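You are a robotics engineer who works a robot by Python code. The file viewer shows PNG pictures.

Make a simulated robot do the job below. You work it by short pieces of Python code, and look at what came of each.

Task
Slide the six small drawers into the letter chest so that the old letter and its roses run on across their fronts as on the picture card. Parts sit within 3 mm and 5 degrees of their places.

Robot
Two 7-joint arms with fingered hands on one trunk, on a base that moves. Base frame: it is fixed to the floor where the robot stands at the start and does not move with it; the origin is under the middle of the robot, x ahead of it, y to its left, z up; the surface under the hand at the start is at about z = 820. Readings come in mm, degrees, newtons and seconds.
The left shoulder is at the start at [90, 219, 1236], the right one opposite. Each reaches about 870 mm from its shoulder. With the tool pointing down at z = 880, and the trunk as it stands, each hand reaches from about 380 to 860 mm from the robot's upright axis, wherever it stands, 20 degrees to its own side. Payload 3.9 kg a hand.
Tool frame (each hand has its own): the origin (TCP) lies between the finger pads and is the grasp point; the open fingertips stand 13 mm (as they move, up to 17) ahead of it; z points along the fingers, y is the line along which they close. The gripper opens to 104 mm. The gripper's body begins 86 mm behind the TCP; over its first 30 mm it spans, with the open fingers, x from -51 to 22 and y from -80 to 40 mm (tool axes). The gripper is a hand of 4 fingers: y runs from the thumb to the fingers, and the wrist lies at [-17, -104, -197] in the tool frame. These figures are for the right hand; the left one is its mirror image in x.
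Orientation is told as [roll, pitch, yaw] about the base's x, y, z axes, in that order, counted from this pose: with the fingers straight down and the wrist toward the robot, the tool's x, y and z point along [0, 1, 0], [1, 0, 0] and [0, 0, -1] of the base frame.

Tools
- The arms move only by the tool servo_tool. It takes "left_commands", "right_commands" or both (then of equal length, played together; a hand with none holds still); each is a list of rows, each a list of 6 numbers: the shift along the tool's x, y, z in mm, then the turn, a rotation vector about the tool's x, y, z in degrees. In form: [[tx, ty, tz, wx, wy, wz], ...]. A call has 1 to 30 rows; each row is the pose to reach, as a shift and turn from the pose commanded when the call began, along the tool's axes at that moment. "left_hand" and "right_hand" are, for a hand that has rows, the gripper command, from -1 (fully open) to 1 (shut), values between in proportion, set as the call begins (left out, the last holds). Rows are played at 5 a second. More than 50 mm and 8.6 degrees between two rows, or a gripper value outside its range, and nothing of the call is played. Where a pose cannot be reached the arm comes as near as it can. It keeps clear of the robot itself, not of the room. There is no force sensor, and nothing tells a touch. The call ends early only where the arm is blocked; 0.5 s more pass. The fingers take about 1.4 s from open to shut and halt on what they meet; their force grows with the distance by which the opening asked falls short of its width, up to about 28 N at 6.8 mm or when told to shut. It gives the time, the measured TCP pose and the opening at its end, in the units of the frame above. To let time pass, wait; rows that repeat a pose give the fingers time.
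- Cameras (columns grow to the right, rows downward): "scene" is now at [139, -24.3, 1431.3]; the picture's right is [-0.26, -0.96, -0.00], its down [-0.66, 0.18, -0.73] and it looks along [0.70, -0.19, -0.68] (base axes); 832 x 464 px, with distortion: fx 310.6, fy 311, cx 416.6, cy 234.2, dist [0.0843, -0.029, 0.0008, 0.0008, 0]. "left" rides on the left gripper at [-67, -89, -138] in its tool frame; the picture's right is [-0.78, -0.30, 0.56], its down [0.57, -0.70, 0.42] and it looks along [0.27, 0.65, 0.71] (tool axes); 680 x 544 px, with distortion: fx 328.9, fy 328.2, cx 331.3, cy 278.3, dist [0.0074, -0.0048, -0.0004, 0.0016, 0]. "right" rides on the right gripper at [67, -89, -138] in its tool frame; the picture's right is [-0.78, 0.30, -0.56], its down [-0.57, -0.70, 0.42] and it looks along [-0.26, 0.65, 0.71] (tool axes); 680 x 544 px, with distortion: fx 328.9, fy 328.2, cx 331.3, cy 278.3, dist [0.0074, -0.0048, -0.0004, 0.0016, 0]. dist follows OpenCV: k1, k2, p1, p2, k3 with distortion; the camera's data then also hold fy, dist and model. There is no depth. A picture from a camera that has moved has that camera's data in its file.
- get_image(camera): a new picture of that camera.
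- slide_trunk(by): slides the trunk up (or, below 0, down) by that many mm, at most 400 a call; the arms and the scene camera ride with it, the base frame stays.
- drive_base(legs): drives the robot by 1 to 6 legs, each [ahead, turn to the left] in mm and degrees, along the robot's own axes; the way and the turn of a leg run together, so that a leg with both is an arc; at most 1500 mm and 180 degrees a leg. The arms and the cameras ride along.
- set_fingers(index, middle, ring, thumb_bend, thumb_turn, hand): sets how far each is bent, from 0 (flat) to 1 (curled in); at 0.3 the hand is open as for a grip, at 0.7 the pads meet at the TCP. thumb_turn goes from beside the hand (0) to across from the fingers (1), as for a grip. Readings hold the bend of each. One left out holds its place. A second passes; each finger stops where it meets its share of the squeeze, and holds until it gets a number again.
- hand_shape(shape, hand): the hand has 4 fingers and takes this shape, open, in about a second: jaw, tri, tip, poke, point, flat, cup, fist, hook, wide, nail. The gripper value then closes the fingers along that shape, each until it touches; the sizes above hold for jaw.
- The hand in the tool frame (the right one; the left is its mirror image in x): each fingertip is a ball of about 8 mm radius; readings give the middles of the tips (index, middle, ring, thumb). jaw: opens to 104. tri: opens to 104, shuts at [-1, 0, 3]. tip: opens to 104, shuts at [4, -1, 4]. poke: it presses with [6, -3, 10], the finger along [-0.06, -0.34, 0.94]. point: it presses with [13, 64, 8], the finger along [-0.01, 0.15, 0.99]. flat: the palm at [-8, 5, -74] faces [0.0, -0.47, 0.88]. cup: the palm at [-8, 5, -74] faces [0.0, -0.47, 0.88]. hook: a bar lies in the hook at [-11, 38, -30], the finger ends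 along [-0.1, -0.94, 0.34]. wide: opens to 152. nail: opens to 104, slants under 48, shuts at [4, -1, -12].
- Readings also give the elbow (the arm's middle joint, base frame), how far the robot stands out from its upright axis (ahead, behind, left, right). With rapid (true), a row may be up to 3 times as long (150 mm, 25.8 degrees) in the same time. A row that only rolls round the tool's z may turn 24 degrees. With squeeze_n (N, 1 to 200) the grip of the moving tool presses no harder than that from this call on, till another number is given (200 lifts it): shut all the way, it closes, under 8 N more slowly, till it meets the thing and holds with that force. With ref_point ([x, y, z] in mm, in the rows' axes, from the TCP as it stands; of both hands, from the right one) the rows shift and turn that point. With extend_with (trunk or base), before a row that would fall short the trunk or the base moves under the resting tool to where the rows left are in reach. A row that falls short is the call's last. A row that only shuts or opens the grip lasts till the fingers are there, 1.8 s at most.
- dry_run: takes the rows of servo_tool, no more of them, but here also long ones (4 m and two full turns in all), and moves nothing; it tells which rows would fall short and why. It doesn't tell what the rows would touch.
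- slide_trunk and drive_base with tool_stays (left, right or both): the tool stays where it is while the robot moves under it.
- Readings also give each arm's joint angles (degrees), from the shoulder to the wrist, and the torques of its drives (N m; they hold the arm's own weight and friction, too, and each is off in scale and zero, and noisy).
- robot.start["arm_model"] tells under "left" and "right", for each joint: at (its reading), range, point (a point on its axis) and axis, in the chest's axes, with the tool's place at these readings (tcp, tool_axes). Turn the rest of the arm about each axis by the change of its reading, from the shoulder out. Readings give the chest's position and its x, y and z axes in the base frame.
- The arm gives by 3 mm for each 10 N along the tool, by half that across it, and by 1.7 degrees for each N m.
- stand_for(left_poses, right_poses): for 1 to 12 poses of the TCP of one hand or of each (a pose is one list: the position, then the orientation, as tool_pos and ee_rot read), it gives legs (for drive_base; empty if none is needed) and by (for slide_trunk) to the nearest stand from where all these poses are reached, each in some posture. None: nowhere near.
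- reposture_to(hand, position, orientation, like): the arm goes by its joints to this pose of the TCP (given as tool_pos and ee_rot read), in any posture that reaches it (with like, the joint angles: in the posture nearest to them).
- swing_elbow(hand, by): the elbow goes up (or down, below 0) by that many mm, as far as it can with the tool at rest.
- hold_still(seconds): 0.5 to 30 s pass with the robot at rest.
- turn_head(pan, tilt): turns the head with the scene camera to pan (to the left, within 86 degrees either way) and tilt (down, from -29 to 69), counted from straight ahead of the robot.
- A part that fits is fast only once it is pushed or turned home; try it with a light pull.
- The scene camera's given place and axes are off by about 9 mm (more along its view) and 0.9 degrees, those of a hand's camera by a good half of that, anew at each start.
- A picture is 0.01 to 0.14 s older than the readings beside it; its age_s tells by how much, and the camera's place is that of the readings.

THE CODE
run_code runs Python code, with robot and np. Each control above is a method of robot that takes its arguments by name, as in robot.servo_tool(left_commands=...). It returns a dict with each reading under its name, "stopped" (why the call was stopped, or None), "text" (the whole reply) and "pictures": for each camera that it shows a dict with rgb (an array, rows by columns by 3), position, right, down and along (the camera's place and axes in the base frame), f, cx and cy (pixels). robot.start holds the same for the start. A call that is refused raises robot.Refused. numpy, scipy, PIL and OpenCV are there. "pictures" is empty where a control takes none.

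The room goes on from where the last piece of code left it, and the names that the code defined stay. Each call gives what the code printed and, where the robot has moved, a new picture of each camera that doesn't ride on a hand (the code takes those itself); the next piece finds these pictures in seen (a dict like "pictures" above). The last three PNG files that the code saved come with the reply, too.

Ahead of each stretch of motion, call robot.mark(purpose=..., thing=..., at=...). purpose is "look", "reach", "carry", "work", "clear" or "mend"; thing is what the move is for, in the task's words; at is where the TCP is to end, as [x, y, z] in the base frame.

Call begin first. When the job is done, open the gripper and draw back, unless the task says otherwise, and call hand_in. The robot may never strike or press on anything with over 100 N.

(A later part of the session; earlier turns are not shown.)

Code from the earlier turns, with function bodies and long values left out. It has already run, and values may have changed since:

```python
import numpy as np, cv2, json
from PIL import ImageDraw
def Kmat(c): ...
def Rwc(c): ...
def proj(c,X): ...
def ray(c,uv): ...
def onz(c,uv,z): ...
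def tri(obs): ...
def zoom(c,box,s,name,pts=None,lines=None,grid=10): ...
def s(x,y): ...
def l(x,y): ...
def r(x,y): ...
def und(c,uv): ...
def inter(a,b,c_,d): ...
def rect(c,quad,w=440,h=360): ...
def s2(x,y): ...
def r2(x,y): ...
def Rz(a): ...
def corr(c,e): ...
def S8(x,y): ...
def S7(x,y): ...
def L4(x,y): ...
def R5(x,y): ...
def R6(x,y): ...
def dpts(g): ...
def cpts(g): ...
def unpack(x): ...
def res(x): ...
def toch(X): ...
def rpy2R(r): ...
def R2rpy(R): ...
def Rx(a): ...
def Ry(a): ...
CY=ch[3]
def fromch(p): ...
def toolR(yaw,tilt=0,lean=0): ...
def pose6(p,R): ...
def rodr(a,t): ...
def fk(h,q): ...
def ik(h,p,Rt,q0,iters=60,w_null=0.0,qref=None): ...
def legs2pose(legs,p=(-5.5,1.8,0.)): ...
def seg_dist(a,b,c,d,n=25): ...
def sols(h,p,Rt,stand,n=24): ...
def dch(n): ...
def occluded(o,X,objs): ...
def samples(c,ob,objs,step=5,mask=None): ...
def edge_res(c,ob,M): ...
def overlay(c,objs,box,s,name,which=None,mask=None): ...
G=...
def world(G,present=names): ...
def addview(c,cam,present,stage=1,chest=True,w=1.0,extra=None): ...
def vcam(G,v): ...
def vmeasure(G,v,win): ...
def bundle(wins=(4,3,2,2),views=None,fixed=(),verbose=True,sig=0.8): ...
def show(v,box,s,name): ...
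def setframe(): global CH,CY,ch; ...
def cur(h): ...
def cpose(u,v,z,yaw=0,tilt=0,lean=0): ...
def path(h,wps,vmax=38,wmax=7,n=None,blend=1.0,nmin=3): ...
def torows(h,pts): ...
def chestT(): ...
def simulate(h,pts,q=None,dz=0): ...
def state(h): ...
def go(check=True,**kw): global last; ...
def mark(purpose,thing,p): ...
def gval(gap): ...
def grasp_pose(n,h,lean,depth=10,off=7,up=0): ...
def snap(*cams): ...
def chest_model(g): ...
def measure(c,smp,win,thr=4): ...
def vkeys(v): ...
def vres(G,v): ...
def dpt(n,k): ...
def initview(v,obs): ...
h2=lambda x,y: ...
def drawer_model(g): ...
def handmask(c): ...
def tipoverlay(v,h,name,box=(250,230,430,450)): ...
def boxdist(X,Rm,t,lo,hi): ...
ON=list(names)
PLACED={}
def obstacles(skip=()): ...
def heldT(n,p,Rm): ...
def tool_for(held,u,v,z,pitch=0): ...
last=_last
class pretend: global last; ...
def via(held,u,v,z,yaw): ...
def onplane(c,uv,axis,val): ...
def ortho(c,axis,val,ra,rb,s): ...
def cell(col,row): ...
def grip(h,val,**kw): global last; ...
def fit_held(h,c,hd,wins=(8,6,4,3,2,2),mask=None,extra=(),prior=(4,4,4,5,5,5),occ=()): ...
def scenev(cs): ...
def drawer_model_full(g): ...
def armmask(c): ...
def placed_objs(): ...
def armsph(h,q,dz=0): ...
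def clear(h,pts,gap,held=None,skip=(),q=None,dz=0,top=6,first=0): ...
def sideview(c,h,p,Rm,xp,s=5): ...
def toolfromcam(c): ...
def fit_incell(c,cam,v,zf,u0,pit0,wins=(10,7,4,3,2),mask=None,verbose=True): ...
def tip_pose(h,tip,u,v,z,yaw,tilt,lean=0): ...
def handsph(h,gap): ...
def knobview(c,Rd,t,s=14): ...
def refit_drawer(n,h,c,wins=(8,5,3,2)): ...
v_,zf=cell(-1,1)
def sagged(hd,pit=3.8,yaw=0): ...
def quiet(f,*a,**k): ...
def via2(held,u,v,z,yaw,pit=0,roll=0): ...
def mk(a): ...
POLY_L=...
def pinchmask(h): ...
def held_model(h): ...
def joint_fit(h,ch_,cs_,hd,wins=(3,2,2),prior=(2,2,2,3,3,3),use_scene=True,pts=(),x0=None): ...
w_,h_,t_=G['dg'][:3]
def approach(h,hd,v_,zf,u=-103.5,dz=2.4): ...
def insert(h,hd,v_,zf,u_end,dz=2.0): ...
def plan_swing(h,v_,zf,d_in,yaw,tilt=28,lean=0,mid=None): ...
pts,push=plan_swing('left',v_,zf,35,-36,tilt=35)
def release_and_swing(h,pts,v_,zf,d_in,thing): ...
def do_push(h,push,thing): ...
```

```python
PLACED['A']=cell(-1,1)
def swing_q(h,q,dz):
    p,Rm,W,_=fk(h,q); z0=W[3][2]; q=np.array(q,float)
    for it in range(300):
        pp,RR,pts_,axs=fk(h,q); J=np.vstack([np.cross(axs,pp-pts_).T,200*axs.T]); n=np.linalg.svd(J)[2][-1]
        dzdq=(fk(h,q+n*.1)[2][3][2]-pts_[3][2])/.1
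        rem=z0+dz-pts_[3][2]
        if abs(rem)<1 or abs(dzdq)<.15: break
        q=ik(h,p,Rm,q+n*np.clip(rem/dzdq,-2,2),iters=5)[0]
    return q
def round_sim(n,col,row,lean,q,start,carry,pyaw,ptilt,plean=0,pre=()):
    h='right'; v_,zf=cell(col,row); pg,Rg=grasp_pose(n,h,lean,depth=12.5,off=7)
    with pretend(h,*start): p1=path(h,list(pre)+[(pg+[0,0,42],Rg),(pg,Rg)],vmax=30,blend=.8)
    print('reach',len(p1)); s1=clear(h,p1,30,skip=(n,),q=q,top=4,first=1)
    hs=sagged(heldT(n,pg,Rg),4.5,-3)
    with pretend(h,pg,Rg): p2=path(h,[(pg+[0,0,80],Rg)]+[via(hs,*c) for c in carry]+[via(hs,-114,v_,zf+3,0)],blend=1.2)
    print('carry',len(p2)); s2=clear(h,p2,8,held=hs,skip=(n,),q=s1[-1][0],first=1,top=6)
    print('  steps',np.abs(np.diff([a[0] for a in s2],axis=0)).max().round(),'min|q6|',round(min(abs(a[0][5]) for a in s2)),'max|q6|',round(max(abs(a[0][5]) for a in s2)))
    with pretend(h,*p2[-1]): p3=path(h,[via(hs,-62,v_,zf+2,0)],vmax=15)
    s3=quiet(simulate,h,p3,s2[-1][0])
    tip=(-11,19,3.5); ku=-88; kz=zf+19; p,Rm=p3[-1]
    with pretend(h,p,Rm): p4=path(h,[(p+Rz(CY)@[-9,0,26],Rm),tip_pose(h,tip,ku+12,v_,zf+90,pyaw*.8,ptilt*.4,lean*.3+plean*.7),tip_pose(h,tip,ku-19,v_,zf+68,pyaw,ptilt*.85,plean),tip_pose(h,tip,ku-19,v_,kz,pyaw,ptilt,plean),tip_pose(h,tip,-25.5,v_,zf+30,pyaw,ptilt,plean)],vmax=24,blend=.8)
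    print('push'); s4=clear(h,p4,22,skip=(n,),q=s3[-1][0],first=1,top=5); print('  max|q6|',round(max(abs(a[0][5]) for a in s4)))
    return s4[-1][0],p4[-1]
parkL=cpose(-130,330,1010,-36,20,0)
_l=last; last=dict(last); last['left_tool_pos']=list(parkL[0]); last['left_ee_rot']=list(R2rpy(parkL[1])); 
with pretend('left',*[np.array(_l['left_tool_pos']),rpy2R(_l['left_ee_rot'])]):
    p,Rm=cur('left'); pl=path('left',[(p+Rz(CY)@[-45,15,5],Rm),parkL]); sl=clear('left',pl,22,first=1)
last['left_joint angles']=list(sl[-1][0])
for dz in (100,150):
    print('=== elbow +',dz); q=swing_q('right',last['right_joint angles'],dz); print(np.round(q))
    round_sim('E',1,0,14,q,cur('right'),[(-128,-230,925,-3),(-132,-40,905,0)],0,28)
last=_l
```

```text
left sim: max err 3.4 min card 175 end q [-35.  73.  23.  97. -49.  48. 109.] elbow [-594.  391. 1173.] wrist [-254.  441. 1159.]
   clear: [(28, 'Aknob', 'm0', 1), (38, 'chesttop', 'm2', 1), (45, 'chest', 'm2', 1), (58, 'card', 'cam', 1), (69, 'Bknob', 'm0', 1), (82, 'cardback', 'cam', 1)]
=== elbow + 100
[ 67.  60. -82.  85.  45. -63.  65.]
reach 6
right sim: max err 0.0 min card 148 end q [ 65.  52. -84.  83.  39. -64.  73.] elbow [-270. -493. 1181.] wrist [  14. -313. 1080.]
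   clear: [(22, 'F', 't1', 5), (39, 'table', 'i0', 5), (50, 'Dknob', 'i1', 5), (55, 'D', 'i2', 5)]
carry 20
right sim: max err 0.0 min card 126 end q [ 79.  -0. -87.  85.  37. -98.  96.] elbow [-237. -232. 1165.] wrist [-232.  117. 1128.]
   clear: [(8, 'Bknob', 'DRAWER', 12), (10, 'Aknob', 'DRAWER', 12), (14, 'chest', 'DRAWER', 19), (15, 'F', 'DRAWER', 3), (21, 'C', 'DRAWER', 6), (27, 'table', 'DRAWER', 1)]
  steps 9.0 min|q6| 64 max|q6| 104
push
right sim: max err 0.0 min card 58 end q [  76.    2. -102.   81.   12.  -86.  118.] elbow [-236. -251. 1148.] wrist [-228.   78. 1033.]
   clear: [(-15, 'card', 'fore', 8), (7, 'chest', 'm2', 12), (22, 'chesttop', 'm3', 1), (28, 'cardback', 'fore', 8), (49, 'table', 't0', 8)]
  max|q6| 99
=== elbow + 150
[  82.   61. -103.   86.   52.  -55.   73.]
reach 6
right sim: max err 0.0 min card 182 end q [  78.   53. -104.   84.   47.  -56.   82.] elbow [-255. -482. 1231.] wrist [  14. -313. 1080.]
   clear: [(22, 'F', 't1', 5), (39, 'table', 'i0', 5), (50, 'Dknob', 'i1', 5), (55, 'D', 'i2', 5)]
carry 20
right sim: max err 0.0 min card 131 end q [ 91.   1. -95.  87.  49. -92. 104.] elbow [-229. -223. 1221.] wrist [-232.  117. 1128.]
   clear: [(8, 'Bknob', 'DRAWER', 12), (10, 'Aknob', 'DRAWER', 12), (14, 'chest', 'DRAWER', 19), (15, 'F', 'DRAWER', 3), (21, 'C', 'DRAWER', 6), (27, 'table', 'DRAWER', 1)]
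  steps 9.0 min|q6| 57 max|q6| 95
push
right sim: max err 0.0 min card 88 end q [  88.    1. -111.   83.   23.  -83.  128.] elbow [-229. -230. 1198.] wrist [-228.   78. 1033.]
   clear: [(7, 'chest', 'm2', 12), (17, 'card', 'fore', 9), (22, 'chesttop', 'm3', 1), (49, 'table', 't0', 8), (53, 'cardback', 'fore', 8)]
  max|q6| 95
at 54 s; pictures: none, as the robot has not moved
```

```python
def round_sim(n,col,row,lean,q,start,carry,pyaw,ptilt,plean=0,pre=(),gap=22,lift=85):
    h='right'; v_,zf=cell(col,row); pg,Rg=grasp_pose(n,h,lean,depth=12.5,off=7)
    with pretend(h,*start): p1=path(h,list(pre)+[(pg+[0,0,42],Rg),(pg,Rg)],vmax=34,blend=.8)
    print(n,'reach',len(p1)); s1=clear(h,p1,30,skip=(n,),q=q,top=4,first=1)
    info=lambda s:print('  steps',np.abs(np.diff([a[0] for a in s],axis=0)).max().round(),'|q6|',round(min(abs(a[0][5]) for a in s)),round(max(abs(a[0][5]) for a in s)))
    info(s1); hs=sagged(heldT(n,pg,Rg),4.5,-3)
    with pretend(h,pg,Rg): p2=path(h,[(pg+[0,0,lift],Rg)]+[via(hs,*c) for c in carry]+[via(hs,-114,v_,zf+3,0)],blend=1.0)
    print('carry',len(p2)); s2=clear(h,p2,8,held=hs,skip=(n,),q=s1[-1][0],first=1,top=6); info(s2)
    with pretend(h,*p2[-1]): p3=path(h,[via(hs,-62,v_,zf+2,0)],vmax=15)
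    s3=quiet(clear,h,p3,20,q=s2[-1][0])
    tip=(-11,gap/2+8,3.5); ku=-90; kz=zf+18; p,Rm=p3[-1]
    with pretend(h,p,Rm): p4=path(h,[(p+Rz(CY)@[-9,0,26],Rm),tip_pose(h,tip,ku+12,v_,zf+90,pyaw*.8,ptilt*.4,lean*.3+plean*.7),tip_pose(h,tip,ku-19,v_,zf+68,pyaw,ptilt*.85,plean),tip_pose(h,tip,ku-19,v_,kz,pyaw,ptilt,plean),tip_pose(h,tip,-25.5,v_,zf+30,pyaw,ptilt,plean)],vmax=24,blend=.8)
    print('push'); s4=clear(h,p4,gap,skip=(n,),q=s3[-1][0],first=3,top=4); info(s4)
    return s4[-1][0],p4[-1]
def back(st,du=-55,dz=25): return (st[0]+Rz(CY)@[du,0,dz],st[1])
def whole(dzT,dE):
    global last,ON,PLACED
    _l,_on,_pl=last,list(ON),dict(PLACED); last=dict(last)
    try:
        last['chest position']=list(np.array(last['chest position'])+[0,0,dzT])
        pk=cpose(-130,400,1080,0,20,0); last['left_tool_pos']=list(pk[0]); last['left_ee_rot']=list(R2rpy(pk[1])); last['left_joint angles']=[0,73,0,100,60,-60,0]
        p,Rm=cur('right'); st=(p+[0,0,dzT],Rm); q=swing_q('right',last['right_joint angles'],dE)
        q,st=round_sim('E',1,0,14,q,st,[(-70,-290,930,-6),(-140,-190,925,0),(-140,-40,905,0)],0,20,gap=44); ON.remove('E'); PLACED['E']=cell(1,0)
        q,st=round_sim('D',0,0,34,q,st,[(90,-290,935,75),(-90,-265,940,40),(-145,-170,930,5),(-138,-40,900,0)],-12,20,gap=44,pre=[back(st),cpose(-90,-150,1030,15,5,15),cpose(60,-290,1010,60,0,28)]); ON.remove('D'); PLACED['D']=cell(0,0)
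        q,st=round_sim('F',1,1,14,q,st,[(-70,-330,955,45),(-140,-190,965,5),(-140,-40,965,0)],0,26,gap=44,pre=[back(st),cpose(-90,-190,1030,25,5,10),cpose(-10,-420,990,75,0,14)]); ON.remove('F'); PLACED['F']=cell(1,1)
        q,st=round_sim('C',0,1,14,q,st,[(-135,-190,950,0),(-138,-40,965,0)],-5,26,gap=44,pre=[back(st),cpose(-95,-150,1040,3,0,14),cpose(-95,-262,1010,3,0,14)])
    finally: last,ON,PLACED=_l,_on,_pl
whole(70,130)
```

```text
E reach 7
right sim: max err 0.0 min card 186 end q [ 67.  46. -98.  74.  39. -54.  82.] elbow [-256. -468. 1242.] wrist [  14. -313. 1080.]
   clear: [(22, 'F', 't1', 6), (39, 'table', 'i0', 6), (50, 'Dknob', 'i1', 6), (55, 'D', 'i2', 6)]
  steps 3.0 |q6| 54 58
carry 20
right sim: max err 0.0 min card 132 end q [ 76.  -3. -95.  78.  35. -91.  99.] elbow [-248. -223. 1212.] wrist [-232.  117. 1128.]
   clear: [(14, 'chest', 'DRAWER', 19), (17, 'Bknob', 'DRAWER', 14), (19, 'Aknob', 'DRAWER', 12), (21, 'F', 'DRAWER', 3), (28, 'table', 'DRAWER', 1), (29, 'C', 'DRAWER', 10)]
  steps 10.0 |q6| 55 98
push
right sim: max err 0.0 min card 91 end q [  72.   -1. -105.   73.   16.  -78.  119.] elbow [-250. -242. 1193.] wrist [-220.   78. 1056.]
   clear: [(7, 'chest', 'm2', 12), (20, 'card', 'fore', 8), (46, 'table', 't0', 8), (49, 'chesttop', 'm2', 3)]
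  steps 7.0 |q6| 78 92
D reach 24
right sim: max err 0.0 min card 104 end q [  72.   34. -127.   40.   34.   31.   24.] elbow [-235. -414. 1233.] wrist [  68. -390. 1057.]
   clear: [(19, 'chesttop', 'i2', 12), (28, 'chest', 'i2', 12), (31, 'Eknob', 'm0', 1), (31, 'card', 'fore', 1)]
  steps 15.0 |q6| 1 89
carry 22
right sim: max err 0.0 min card 78 end q [  42.  -10.  -73.   71.  -13. -108.   61.] elbow [-335. -233. 1090.] wrist [-233.   97. 1105.]
   clear: [(8, 'rail', 'DRAWER', 1), (13, 'card', 'fore', 20), (14, 'chest', 'DRAWER', 21), (16, 'Bknob', 'DRAWER', 19), (21, 'Aknob', 'DRAWER', 17), (27, 'table', 'DRAWER', 1)]
  steps 16.0 |q6| 3 114
push
right sim: max err 0.0 min card 37 end q [ 34.  -1. -71.  74. -25. -85.  94.] elbow [-349. -284. 1064.] wrist [-217.   35. 1056.]
   clear: [(-13, 'card', 'fore', 14), (-3, 'cardback', 'fore', 12), (7, 'chest', 'm2', 14), (30, 'chesttop', 'm2', 3)]
  steps 6.0 |q6| 85 106
F reach 22
right sim: max err 0.0 min card 41 end q [  37.   56.  -39.   64.  107.  -69. -102.] elbow [-345. -541. 1186.] wrist [ -11. -579. 1080.]
   clear: [(5, 'card', 'fore', 1), (7, 'cardback', 'fore', 1), (30, 'Dknob', 'i0', 1), (33, 'Aknob', 'm2', 5)]
  steps 19.0 |q6| 43 93
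carry 24
right sim: max err 0.0 min card 82 end q [  54.  -10.  -70.   79.    3. -105.   73.] elbow [-299. -218. 1133.] wrist [-232.  117. 1202.]
   clear: [(11, 'chesttop', 'DRAWER', 23), (14, 'chest', 'DRAWER', 23), (17, 'Aknob', 'DRAWER', 18), (23, 'card', 'fore', 18), (27, 'table', 'DRAWER', 1), (32, 'C', 'DRAWER', 5)]
  steps 22.0 |q6| 35 112
push
right sim: max err 0.0 min card 84 end q [ 51.  -2. -81.  77. -15. -85.  95.] elbow [-296. -263. 1115.] wrist [-234.   78. 1109.]
   clear: [(5, 'chesttop', 'm2', 12), (9, 'card', 'fore', 10), (11, 'chest', 'm2', 12), (42, 'cardback', 'fore', 8)]
  steps 7.0 |q6| 85 102
C reach 19
right sim: max err 0.0 min card 59 end q [ 20.  46. -60. 116.   0. -78.  63.] elbow [-408. -515. 1101.] wrist [-202. -236. 1080.]
   clear: [(-29, 'card', 'fore', 18), (16, 'cardback', 'fore', 18), (30, 'Fknob', 'm0', 1), (36, 'chesttop', 'm2', 1)]
  steps 7.0 |q6| 78 107
carry 12
right sim: max err 0.0 min card 68 end q [  47.    4.  -69.   98.    1. -108.   70.] elbow [-296. -296. 1107.] wrist [-232.   33. 1202.]
   clear: [(6, 'card', 'fore', 1), (11, 'chesttop', 'DRAWER', 11), (14, 'Aknob', 'DRAWER', 8), (14, 'chest', 'DRAWER', 11), (28, 'table', 'DRAWER', 1), (35, 'Bknob', 'DRAWER', 6)]
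  steps 7.0 |q6| 79 111
push
right sim: max err 0.0 min card 76 end q [ 45.  10. -79.  90. -18. -90.  94.] elbow [-301. -327. 1098.] wrist [-234.   12. 1109.]
   clear: [(-3, 'card', 'fore', 12), (5, 'chesttop', 'm2', 12), (11, 'chest', 'm2', 12), (33, 'cardback', 'fore', 8)]
  steps 7.0 |q6| 90 107
at 54 s; pictures: none, as the robot has not moved
```

```python
tipL=(11,19,3.5)
for pk in [(-120,380,1000,0,20,0),(-120,380,1000,10,28,0),(-120,360,980,-10,28,0),(-120,360,1000,-20,10,0),(-100,330,1000,-36,35,0),(-120,360,1000,0,28,15)]:
    P_=cpose(*pk); p,Rm=cur('left')
    pl=path('left',[(p+Rz(CY)@[-45,15,5],Rm),P_]); s1=quiet(simulate,'left',pl)
    out=[]
    for col,yaw in ((1,-10),(0,-22)):
        v_,zf=cell(col,0)
        with pretend('left',*P_): p2=path('left',[tip_pose('left',tipL,-125,v_+60,zf+25,yaw,28),tip_pose('left',tipL,-112,v_,zf+19,yaw,28)])
        s2=quiet(simulate,'left',p2,s1[-1][0]); out.append((round(max(a[1] for a in s2)),np.abs(np.diff([a[0] for a in s2],axis=0)).max().round(),np.round(s2[-1][0])))
    print(pk,len(pl),'err',round(max(a[1] for a in s1)),'step',np.abs(np.diff([a[0] for a in s1],axis=0)).max().round(),np.round(s1[-1][0]),'min|q6|',round(min(abs(a[0][5]) for a in s1)),'cam',np.round(toch(P_[0]+P_[1]@[-69,-95,-145])[0]),'\n    ',out,robot.dry_run(left_commands=torows('left',pl))['text'][:30])
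```

```text
(-120, 380, 1000, 0, 20, 0) 16 err 18 step 29.0 [ 115.  138. -144.  109.  -60.   11.  141.] min|q6| 1 cam [-259.  311. 1104.] 
     [(0, np.float64(21.0), array([  82.,   78., -141.,  130.,  -42.,  -63.,  140.])), (2, np.float64(16.0), array([  83.,   68., -138.,  128.,  -41.,  -60.,  138.]))] every row is in reach
left fin
(-120, 380, 1000, 10, 28, 0) 16 err 0 step 6.0 [  80.  129. -124.  117.  -64.  -16.  161.] min|q6| 16 cam [-258.  286. 1083.] 
     [(0, np.float64(7.0), array([  72.,   82., -130.,  131.,  -43.,  -60.,  135.])), (0, np.float64(7.0), array([  73.,   72., -127.,  129.,  -42.,  -57.,  131.]))] every row is in reach
left fin
(-120, 360, 980, -10, 28, 0) 15 err 39 step 27.0 [ 108.  132. -143.  114.  -88.   -4.  168.] min|q6| 4 cam [-282.  318. 1063.] 
     [(36, np.float64(14.0), array([  81.,   78., -140.,  130.,  -42.,  -63.,  140.])), (37, np.float64(12.0), array([  83.,   68., -138.,  128.,  -41.,  -60.,  138.]))] every row is in reach
left fin
(-120, 360, 1000, -20, 10, 0) 15 err 12 step 75.0 [  84.  123. -121.  108.  -19.   22.  102.] min|q6| 1 cam [-255.  336. 1126.] 
     [(13, np.float64(62.0), array([  81.,   78., -140.,  130.,  -42.,  -63.,  140.])), (16, np.float64(97.0), array([  83.,   68., -138.,  128.,  -41.,  -60.,  138.]))] every row is in reach
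left fin
(-100, 330, 1000, -36, 35, 0) 14 err 29 step 83.0 [-22.  57.  18.  90. -49.  52.  98.] min|q6| 7 cam [-271.  369. 1064.] 
     [(0, np.float64(27.0), array([ -4.,  73., -49., 130., -39., -44.,  99.])), (0, np.float64(28.0), array([ 11.,  69., -63., 129., -37., -41.,  93.]))] every row is in reach
left fin
(-120, 360, 1000, 0, 28, 15) 15 err 59 step 46.0 [ 110.  130. -145.  113.  -79.   -5.  169.] min|q6| 5 cam [-278.  331. 1095.] 
     [(54, np.float64(10.0), array([  81.,   78., -140.,  130.,  -42.,  -63.,  140.])), (55, np.float64(9.0), array([  84.,   68., -138.,  128.,  -41.,  -60.,  138.]))] every row is in reach
left fin
at 54 s; pictures: scene
```

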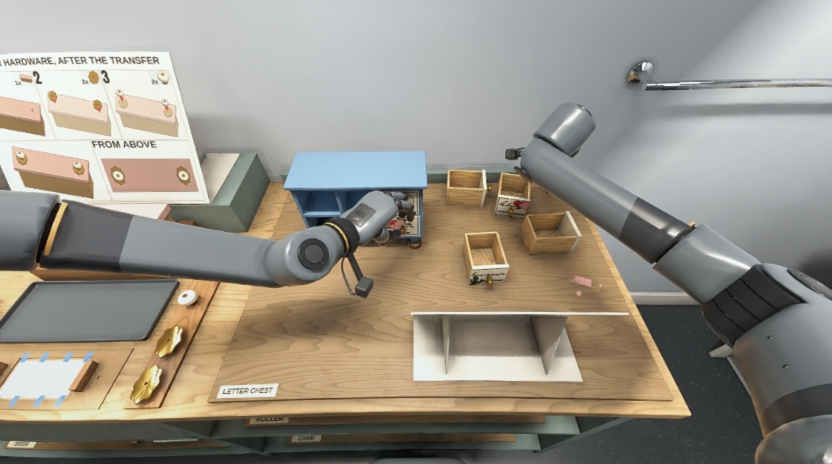

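```python
pg,Rg=grasp_pose('E','right',14,depth=12.5,off=7)
PARK=cpose(-120,385,1000,13,28,0)
mark('clear','the top right drawer (postmark)',PARK[0])
p,Rm=cur('left'); pl=path('left',[(p+Rz(CY)@[-45,15,5],Rm),PARK]); clear('left',pl,22,first=1)
go(left=pl)
mark('reach','the bottom left drawer (red bud)',pg)
last=robot.swing_elbow(hand='right',by=135); print(last['stopped']); state('right')
pr=path('right',[(pg+[0,0,40],Rg)],vmax=25,nmin=5); clear('right',pr,30)
go(right=pr)
cl,cr,cs=snap('left','right','scene')
x,o,cc,m=refit_drawer('E','right',cr)
overlay(cc,[o],(100,130,500,500),2.5,'a.png',mask=m); zoom(cl,(300,100,680,480),3,'b.png',grid=50)
```

```text
left sim: max err 0.0 min card 175 end q [  79.  128. -124.  119.  -54.  -20.  153.] elbow [-580.  377. 1327.] wrist [-304.  360. 1124.]
   clear: [(27, 'Aknob', 'm0', 1), (37, 'chesttop', 'm2', 1), (44, 'chest', 'm2', 1), (56, 'card', 'cam', 1), (66, 'pink', 'i0', 15), (68, 'Bknob', 'm0', 1)]
t 58.5 stopped None
left tcp(ch) [-122.25  384.52 1000.1 ] rpy [ -0.1  -27.8   13.43] gap 24.0 q [  76.6  128.8 -121.8  119.7  -52.3  -20.   151.4] elbow [-579.  372. 1328.] card 388 trunk 1227.8 
   tips [[-8.3, 19.2, 3.8], [11.5, 18.2, 2.7], [29.9, -7.1, -53.2], [-0.4, -20.1, 3.1]] bend [0.61, 0.62, 0.95, 0.6, 1.0]
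None
right tcp(ch) [ 118.24 -426.87  939.2 ] rpy [-14.8   -0.1  -13.57] gap 30.3 q [ 76.4  61.3 -94.4  86.   49.8 -58.5  69.6] elbow [-275. -517. 1242.] card 205 trunk 1225.9 
   tips [[9.0, 23.2, 3.2], [-11.7, 22.4, 4.0], [-29.9, -6.8, -52.9], [-0.2, -23.8, 2.2]] bend [0.59, 0.59, 0.95, 0.58, 1.0]
right sim: max err 0.0 min card 191 end q [ 76.  57. -94.  88.  47. -62.  76.] elbow [-264. -497. 1231.] wrist [  14. -313. 1120.]
   clear: [(14, 'E', 'i0', 4), (33, 'F', 't0', 4), (42, 'Eknob', 't0', 4), (68, 'D', 'i0', 4), (69, 'Dknob', 'i0', 4), (79, 'table', 'i0', 4)]
t 61.6 stopped None
right tcp(ch) [ 109.82 -366.31  924.8 ] rpy [-14.4   -0.1  -13.17] gap 30.3 q [ 77.8  56.6 -96.   88.7  48.  -62.1  76.3] elbow [-262. -498. 1233.] card 193 trunk 1221.9 
   tips [[9.0, 23.2, 3.2], [-11.7, 22.4, 4.0], [-29.9, -6.8, -52.9], [-0.2, -23.8, 2.2]] bend [0.59, 0.59, 0.95, 0.58, 1.0]
E shift(ch) [-2.95  5.58 -0.98] yaw -0.41 76 0.17
at 62 s; pictures: scene, a.png, b.png
```

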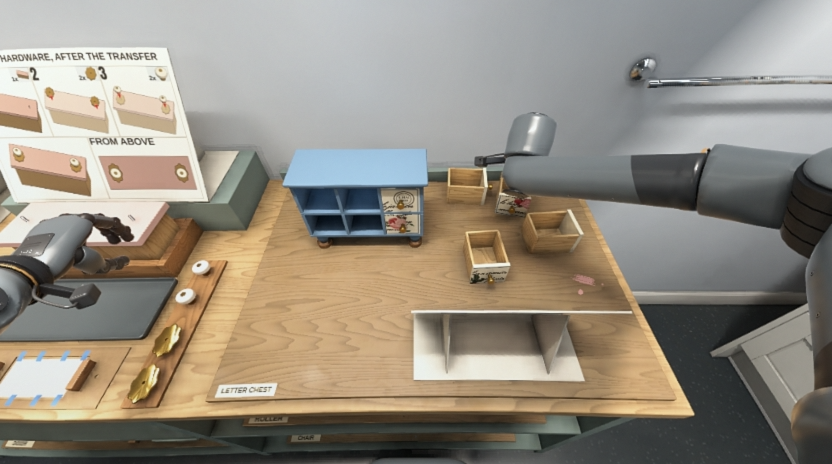

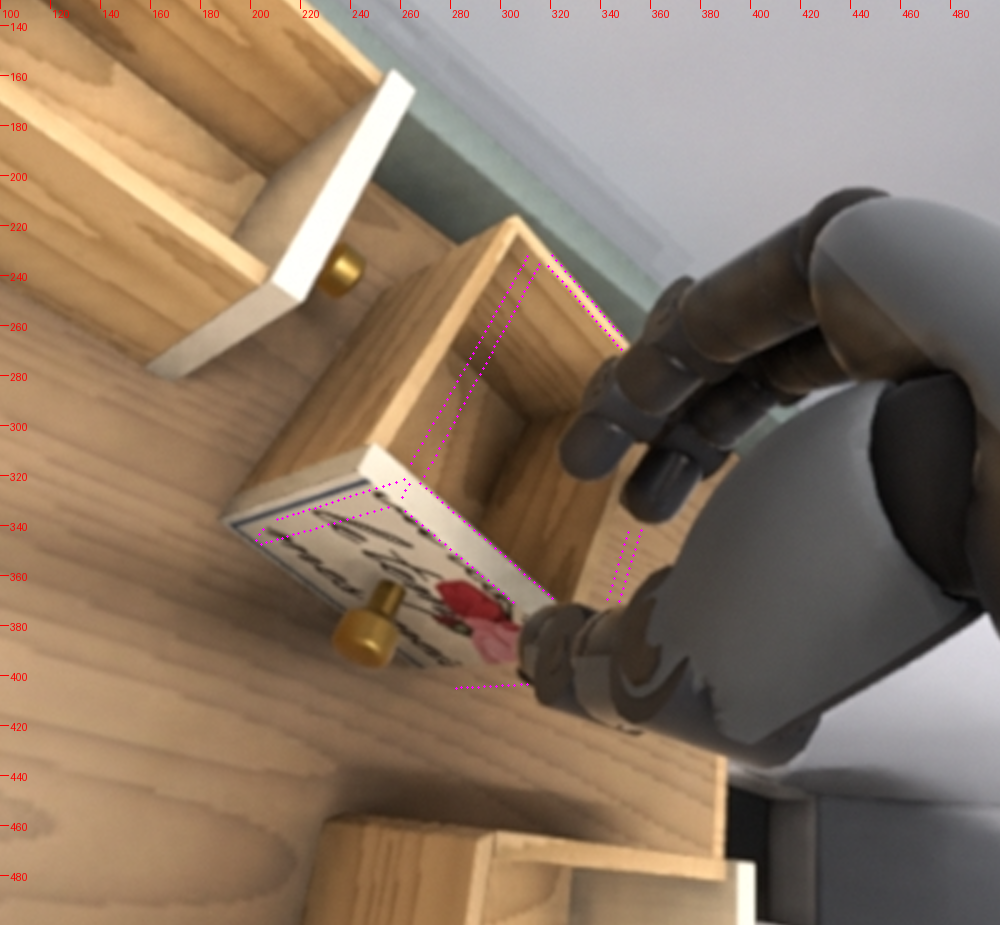

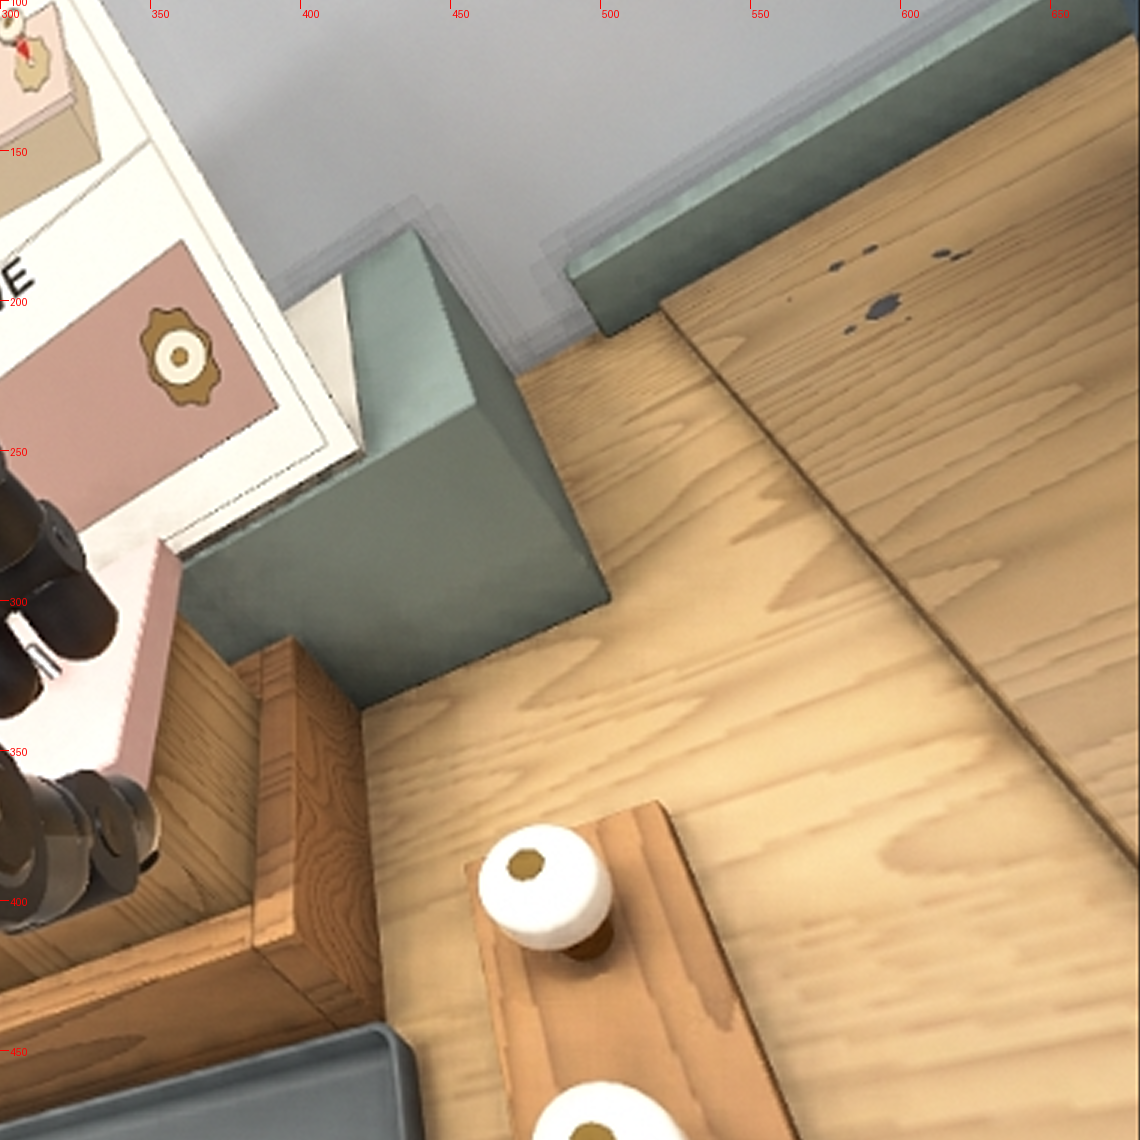

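```python
W_=world(G,ON); cc=corr(cr,G['e_right'])
overlay(cc,list(W_.values()),(0,60,500,544),2.4,'a.png')
overlay(corr(cs,G['e_scene']),list(W_.values()),(420,140,620,300),6,'b.png')
p,Rm=cur('right'); print('cam in tool',Rm.T@(cr['position']-p),np.round(Rwc(cr)@Rm,3),cr['age_s'])
```

```text
cam in tool [  67.05  -89.85 -136.52] [[-0.78  0.3  -0.56]
 [-0.57 -0.7   0.42]
 [-0.27  0.65  0.71]] 0.107
at 62 s; pictures: a.png, b.png
```

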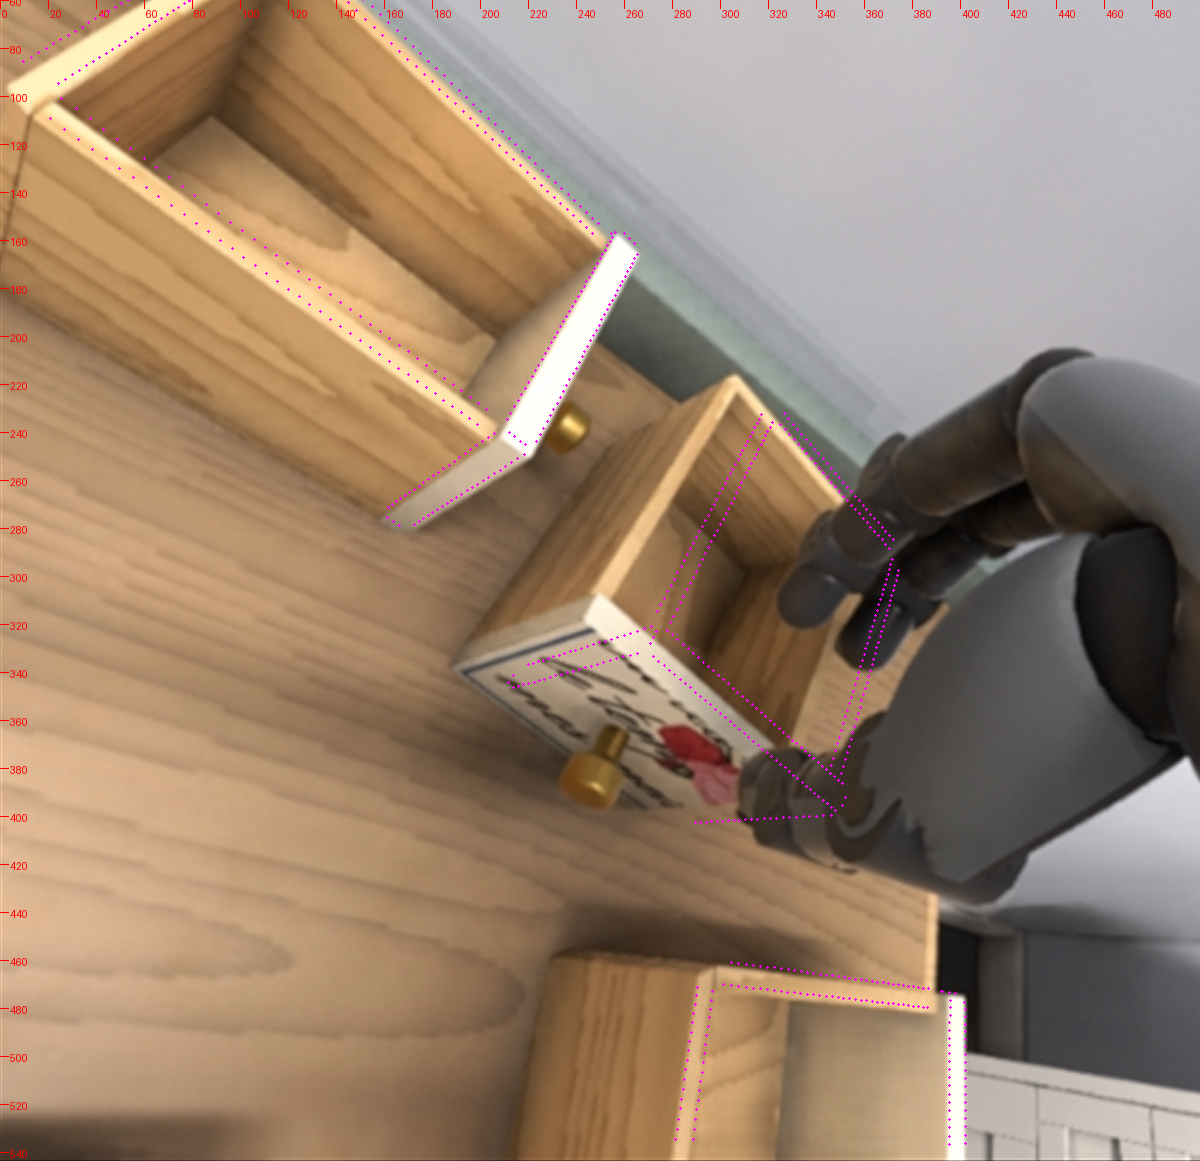

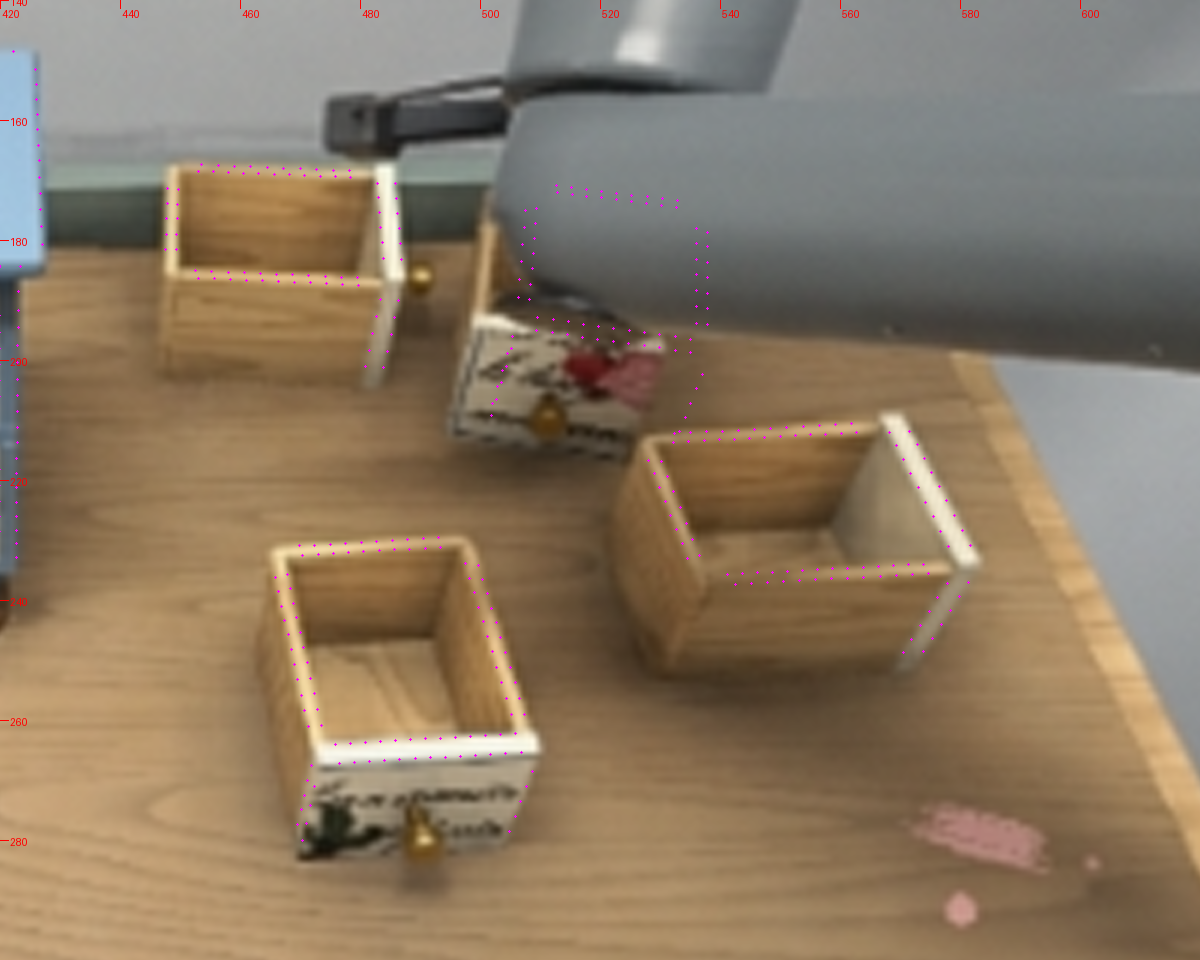

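```python
dE_old=G['dE'].copy(); G['dE'][:2]+=(Rz(CY)@[0,17,0])[:2]
x,o,cc,m=refit_drawer('E','right',cr,wins=(8,5,3,2,2)); G['dE']=x[:3].copy(); print(toch(np.r_[x[:2],0]),x[2]-CY)
overlay(cc,[o],(150,180,420,440),3.5,'a.png',mask=m)
pg,Rg=grasp_pose('E','right',14,depth=12.5,off=7)
p1=path('right',[(pg+[0,0,28],Rg),(pg,Rg)],vmax=16,blend=.6,nmin=5); sim=clear('right',p1,30,skip=('E',))
for p,_ in p1: print(toch(p)[0])
v_,zf=cell(1,0); hs=sagged(heldT('E',pg,Rg),4.8,-2.5)
def carryE():
    return path('right',[(pg+[0,0,95],Rg),via(hs,-70,-290,935,-6),via(hs,-146,-190,930,0),via(hs,-146,-30,908,0),via(hs,-124,v_-10,zf+5,0),via(hs,-114,v_,zf+3,0)],blend=0.9)
with pretend('right',pg,Rg): p2=carryE()
print(len(p2)); sim2=clear('right',p2,8,held=hs,skip=('E',),q=sim[-1][0],top=10)
print(robot.dry_run(right_commands=torows('right',p1+p2))['text'])
```

```text
E shift(ch) [-0.13  0.3  -0.93] yaw -0.66 166 0.14
[[ 102.42 -356.45    0.  ]] -14.15132965836975
right sim: max err 0.0 min card 170 end q [ 75.  52. -97.  85.  45. -61.  80.] elbow [-253. -481. 1212.] wrist [  14. -295. 1080.]
   clear: [(34, 'F', 't0', 4), (39, 'D', 'i2', 4), (39, 'Dknob', 'i1', 4), (39, 'table', 'i0', 4), (69, 'chesttop', 'cam', 2), (71, 'C', 't2', 4)]
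[ 109.34 -362.35  921.75]
[ 108.31 -353.93  913.77]
[ 107.91 -350.62  898.78]
[ 107.91 -350.62  888.55]
[ 107.91 -350.62  884.71]
21
right sim: max err 0.0 min card 136 end q [ 88.   2. -92.  88.  47. -95. 102.] elbow [-226. -226. 1202.] wrist [-232.  117. 1127.]
   clear: [(1, 'table', 'DRAWER', 0), (14, 'chest', 'DRAWER', 20), (17, 'Dknob', 'DRAWER', 1), (23, 'Bknob', 'DRAWER', 15), (24, 'Aknob', 'DRAWER', 13), (31, 'F', 'DRAWER', 4), (31, 'rail', 'DRAWER', 0), (32, 'D', 'DRAWER', 1), (33, 'C', 'DRAWER', 11), (41, 'D', 'i1', 0)]
every row is in reach
right fingertips at the last pose, as now bent (base frame): [[652.0, -2.0, 941.0], [645.0, -20.0, 946.0], [610.0, -13.0, 1003.0], [604.0, 6.0, 940.0]]
at 62 s; pictures: scene, a.png
```

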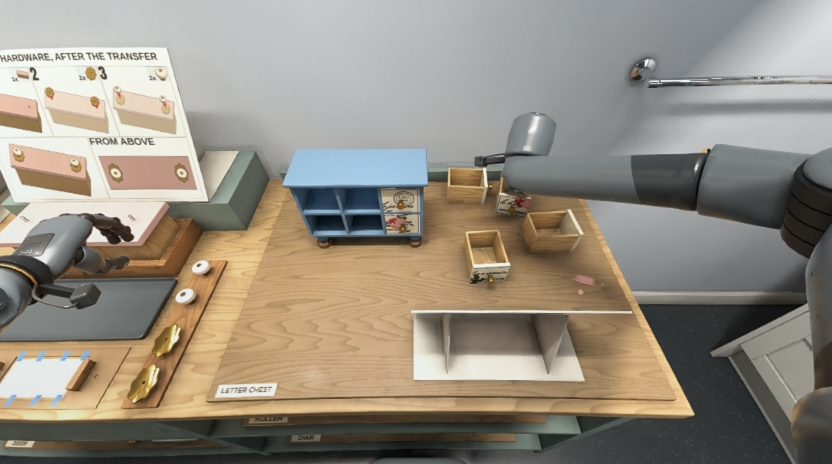

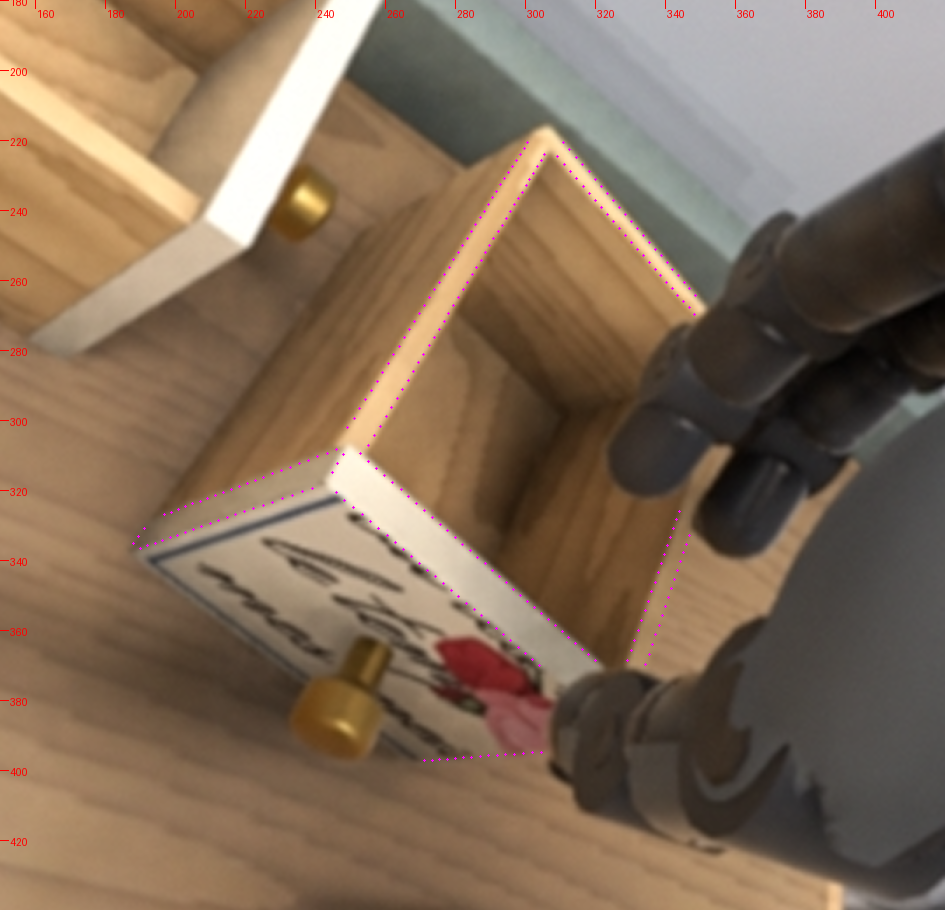

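```python
mark('reach','the bottom left drawer (red bud)',pg)
go(right=p1); print('err',(cur('right')[0]-pg)@Rz(CY))
grip('right',1)
cg_=snap('right')[0]
pg,Rg=cur('right'); hd0=heldT('E',pg,Rg); hs=sagged(hd0,4.8,-2.5); ON.remove('E')
mark('carry','the bottom left drawer (red bud)',tool_for(hs,-62,v_,zf+2)[0])
p2=carryE(); p2=p2+[p2[-1]]
go(right=p2); print('err',(cur('right')[0]-p2[-1][0])@Rz(CY))
cr,cs=snap('right','scene')
p,Rm=cur('right'); o=(Rm@hs[0],p+Rm@hs[1],*held_model('right'))
im=overlay(corr(cr,G['e_right']),[o,world(G,[])['ch']],(180,130,460,450),4,None,mask=pinchmask('right'))
d=ImageDraw.Draw(im); Pp=np.c_[662-POLY_L[:,0],POLY_L[:,1]+10]; d.line([((a-180)*4,(b-130)*4) for a,b in Pp],fill=(0,255,0)); im.save('a.png')
```

```text
t 62.9 stopped None
right tcp(ch) [ 108.66 -351.71  885.5 ] rpy [-13.7   -0.1  -14.17] gap 30.3 q [ 74.4  51.6 -96.4  84.5  45.1 -61.2  80. ] elbow [-255. -480. 1210.] card 169 trunk 1221.8 
   tips [[9.0, 23.2, 3.2], [-11.7, 22.4, 4.0], [-29.9, -6.8, -52.9], [-0.2, -23.8, 2.2]] bend [0.59, 0.59, 0.95, 0.58, 1.0]
err [ 0.75 -1.09  0.79]
t 64.4 None
right tcp(ch) [ 108.73 -351.89  886.  ] rpy [-13.7   -0.1  -14.17] gap 3.8 q [ 74.4  51.7 -96.4  84.6  45.1 -61.2  80. ] elbow [-255. -480. 1210.] card 169 trunk 1221.8 
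   tips [[6.5, 6.2, 3.1], [-10.7, 8.5, 3.9], [-29.8, -7.3, -53.5], [0.2, -13.0, 2.7]] bend [0.7, 0.7, 0.95, 0.67, 1.0]
t 69.0 stopped None
right tcp(ch) [-110.57   91.06  942.2 ] rpy [-14.1   -4.6    2.33] gap 0.1 q [ 86.8   1.1 -91.7  87.1  45.1 -94.9 101.5] elbow [-229. -228. 1199.] card 147 trunk 1226.8 
   tips [[6.6, 7.3, 5.2], [-10.7, 7.9, 2.4], [-30.4, -3.6, -64.2], [-0.1, -10.5, 2.2]] bend [0.69, 0.7, 1.0, 0.68, 1.0]
err [-0.94  1.23 -1.34]
at 69 s; pictures: scene, a.png
```

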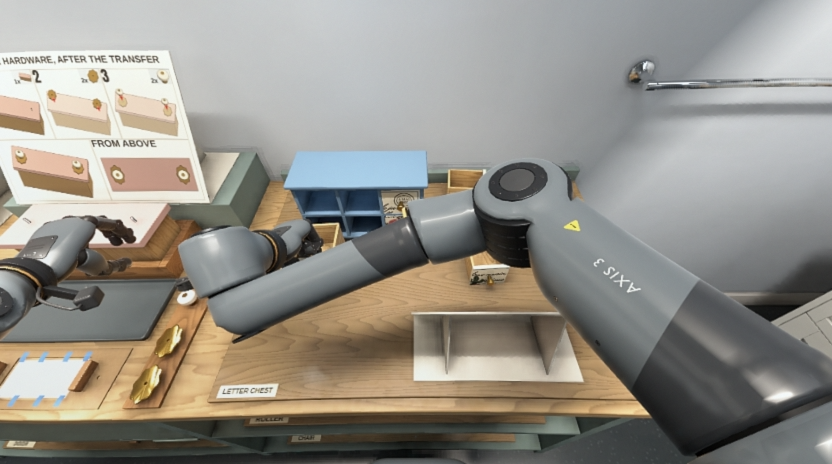

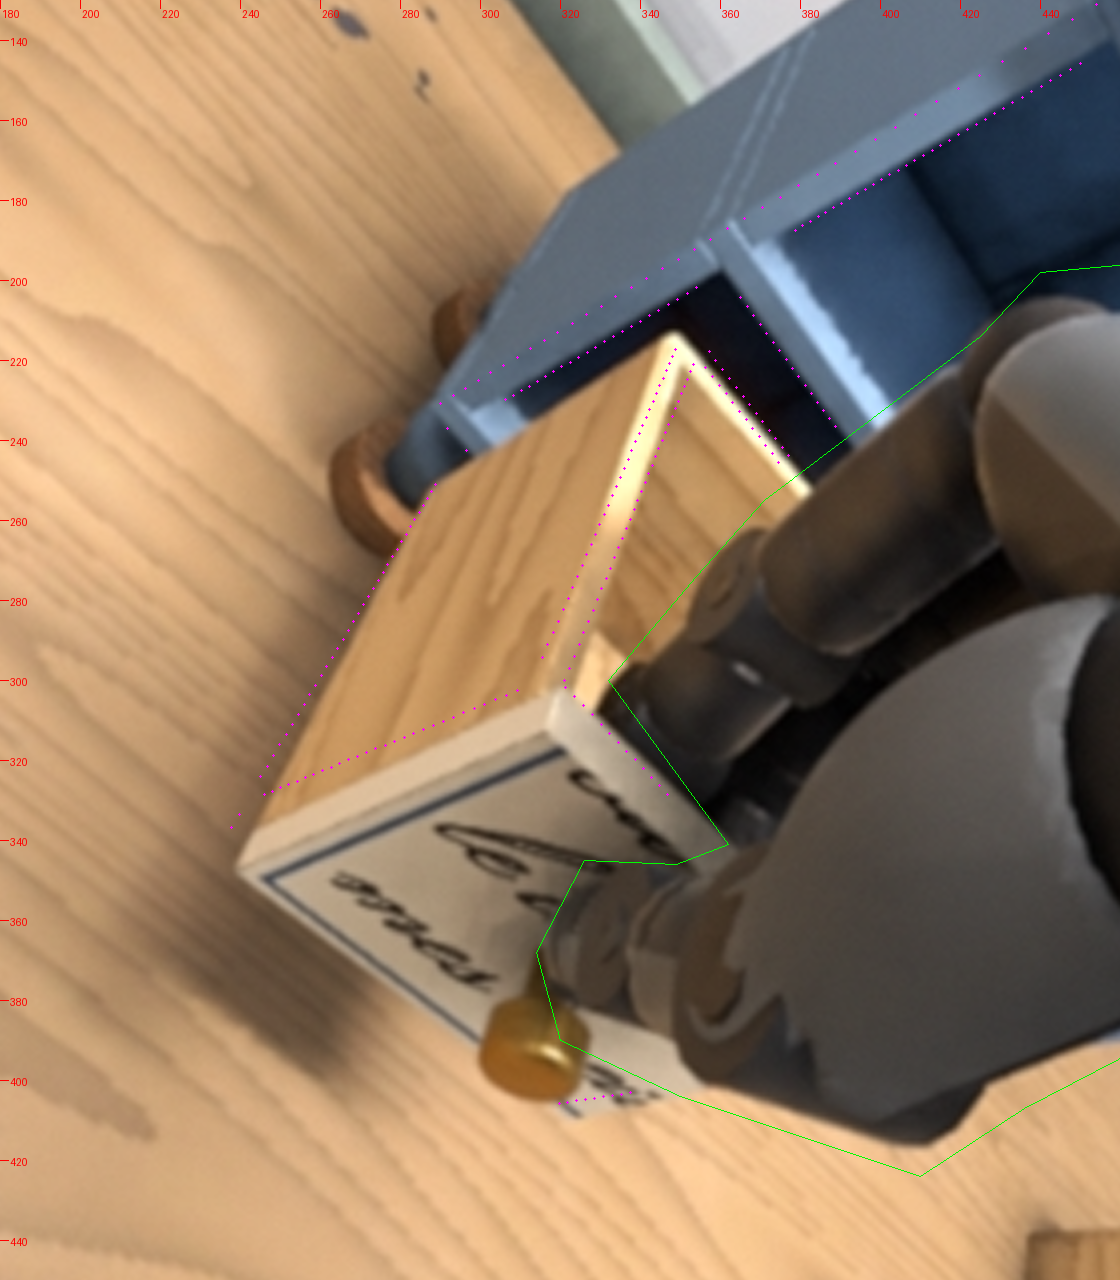

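```python
z4=lambda x,y:(180+x/4,130+y/4)
hd,o,cams,ms=joint_fit('right',cr,cs,hs,prior=(3,3,3,4,4,4),pts=[((t_,w_/2,h_),z4(560,689)),((0,w_/2,h_),z4(547,728)),((0,w_/2,0),z4(237,868)),((99,36.5,61.5),z4(674,330))])
hd,o,cams,ms=joint_fit('right',cr,cs,hd,wins=(2,2)); print('cell',v_,zf)
overlay(cams[0],[o,world(G,[])['ch']],(212,170,412,430),4,'a.png',mask=ms[0])
overlay(cams[1],[o,world(G,[])['ch']],(280,170,400,280),8,'b.png',mask=ms[1])
for t in last['right_fingertips']: print('tip in drawer frame',(np.array(t)-hd[1])@hd[0])
```

```text
held change [-1.6  -2.1   2.66 -1.99  2.05  1.85] +- [0.4  0.22 0.37 0.13 0.17 0.14] cam [ 0.04  1.14 -0.15 -0.    0.04 -0.02] {(0, 'held'): 110, (0, 'ch'): 99, (1, 'held'): 18, (1, 'ch'): 83} med 0.12 [ 0.73 -1.08  0.15  0.59 -0.78  1.01 -0.26  0.64]
  drawer(ch) front-bottom [-118.66   80.83  888.74] rear-bottom [-18.79  83.67 884.6 ] roll,pitch,yaw [-2.15  2.37  1.63]
held change [-0.05  0.01  0.07  0.01  0.05  0.01] +- [0.39 0.21 0.35 0.13 0.17 0.14] cam [ 0.05  1.15 -0.16 -0.    0.04 -0.03] {(0, 'held'): 110, (0, 'ch'): 99, (1, 'held'): 19, (1, 'ch'): 83} med 0.11 []
  drawer(ch) front-bottom [-118.75   80.85  888.81] rear-bottom [-18.88  83.7  884.59] roll,pitch,yaw [-2.14  2.42  1.63]
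cell 83.83273904688672 884.1353231016011
tip in drawer frame [14.21 13.4  48.52]
tip in drawer frame [14.15 -2.94 54.88]
tip in drawer frame [ -5.7   -8.55 122.18]
tip in drawer frame [-3.94  7.33 50.63]
at 69 s; pictures: a.png, b.png
```

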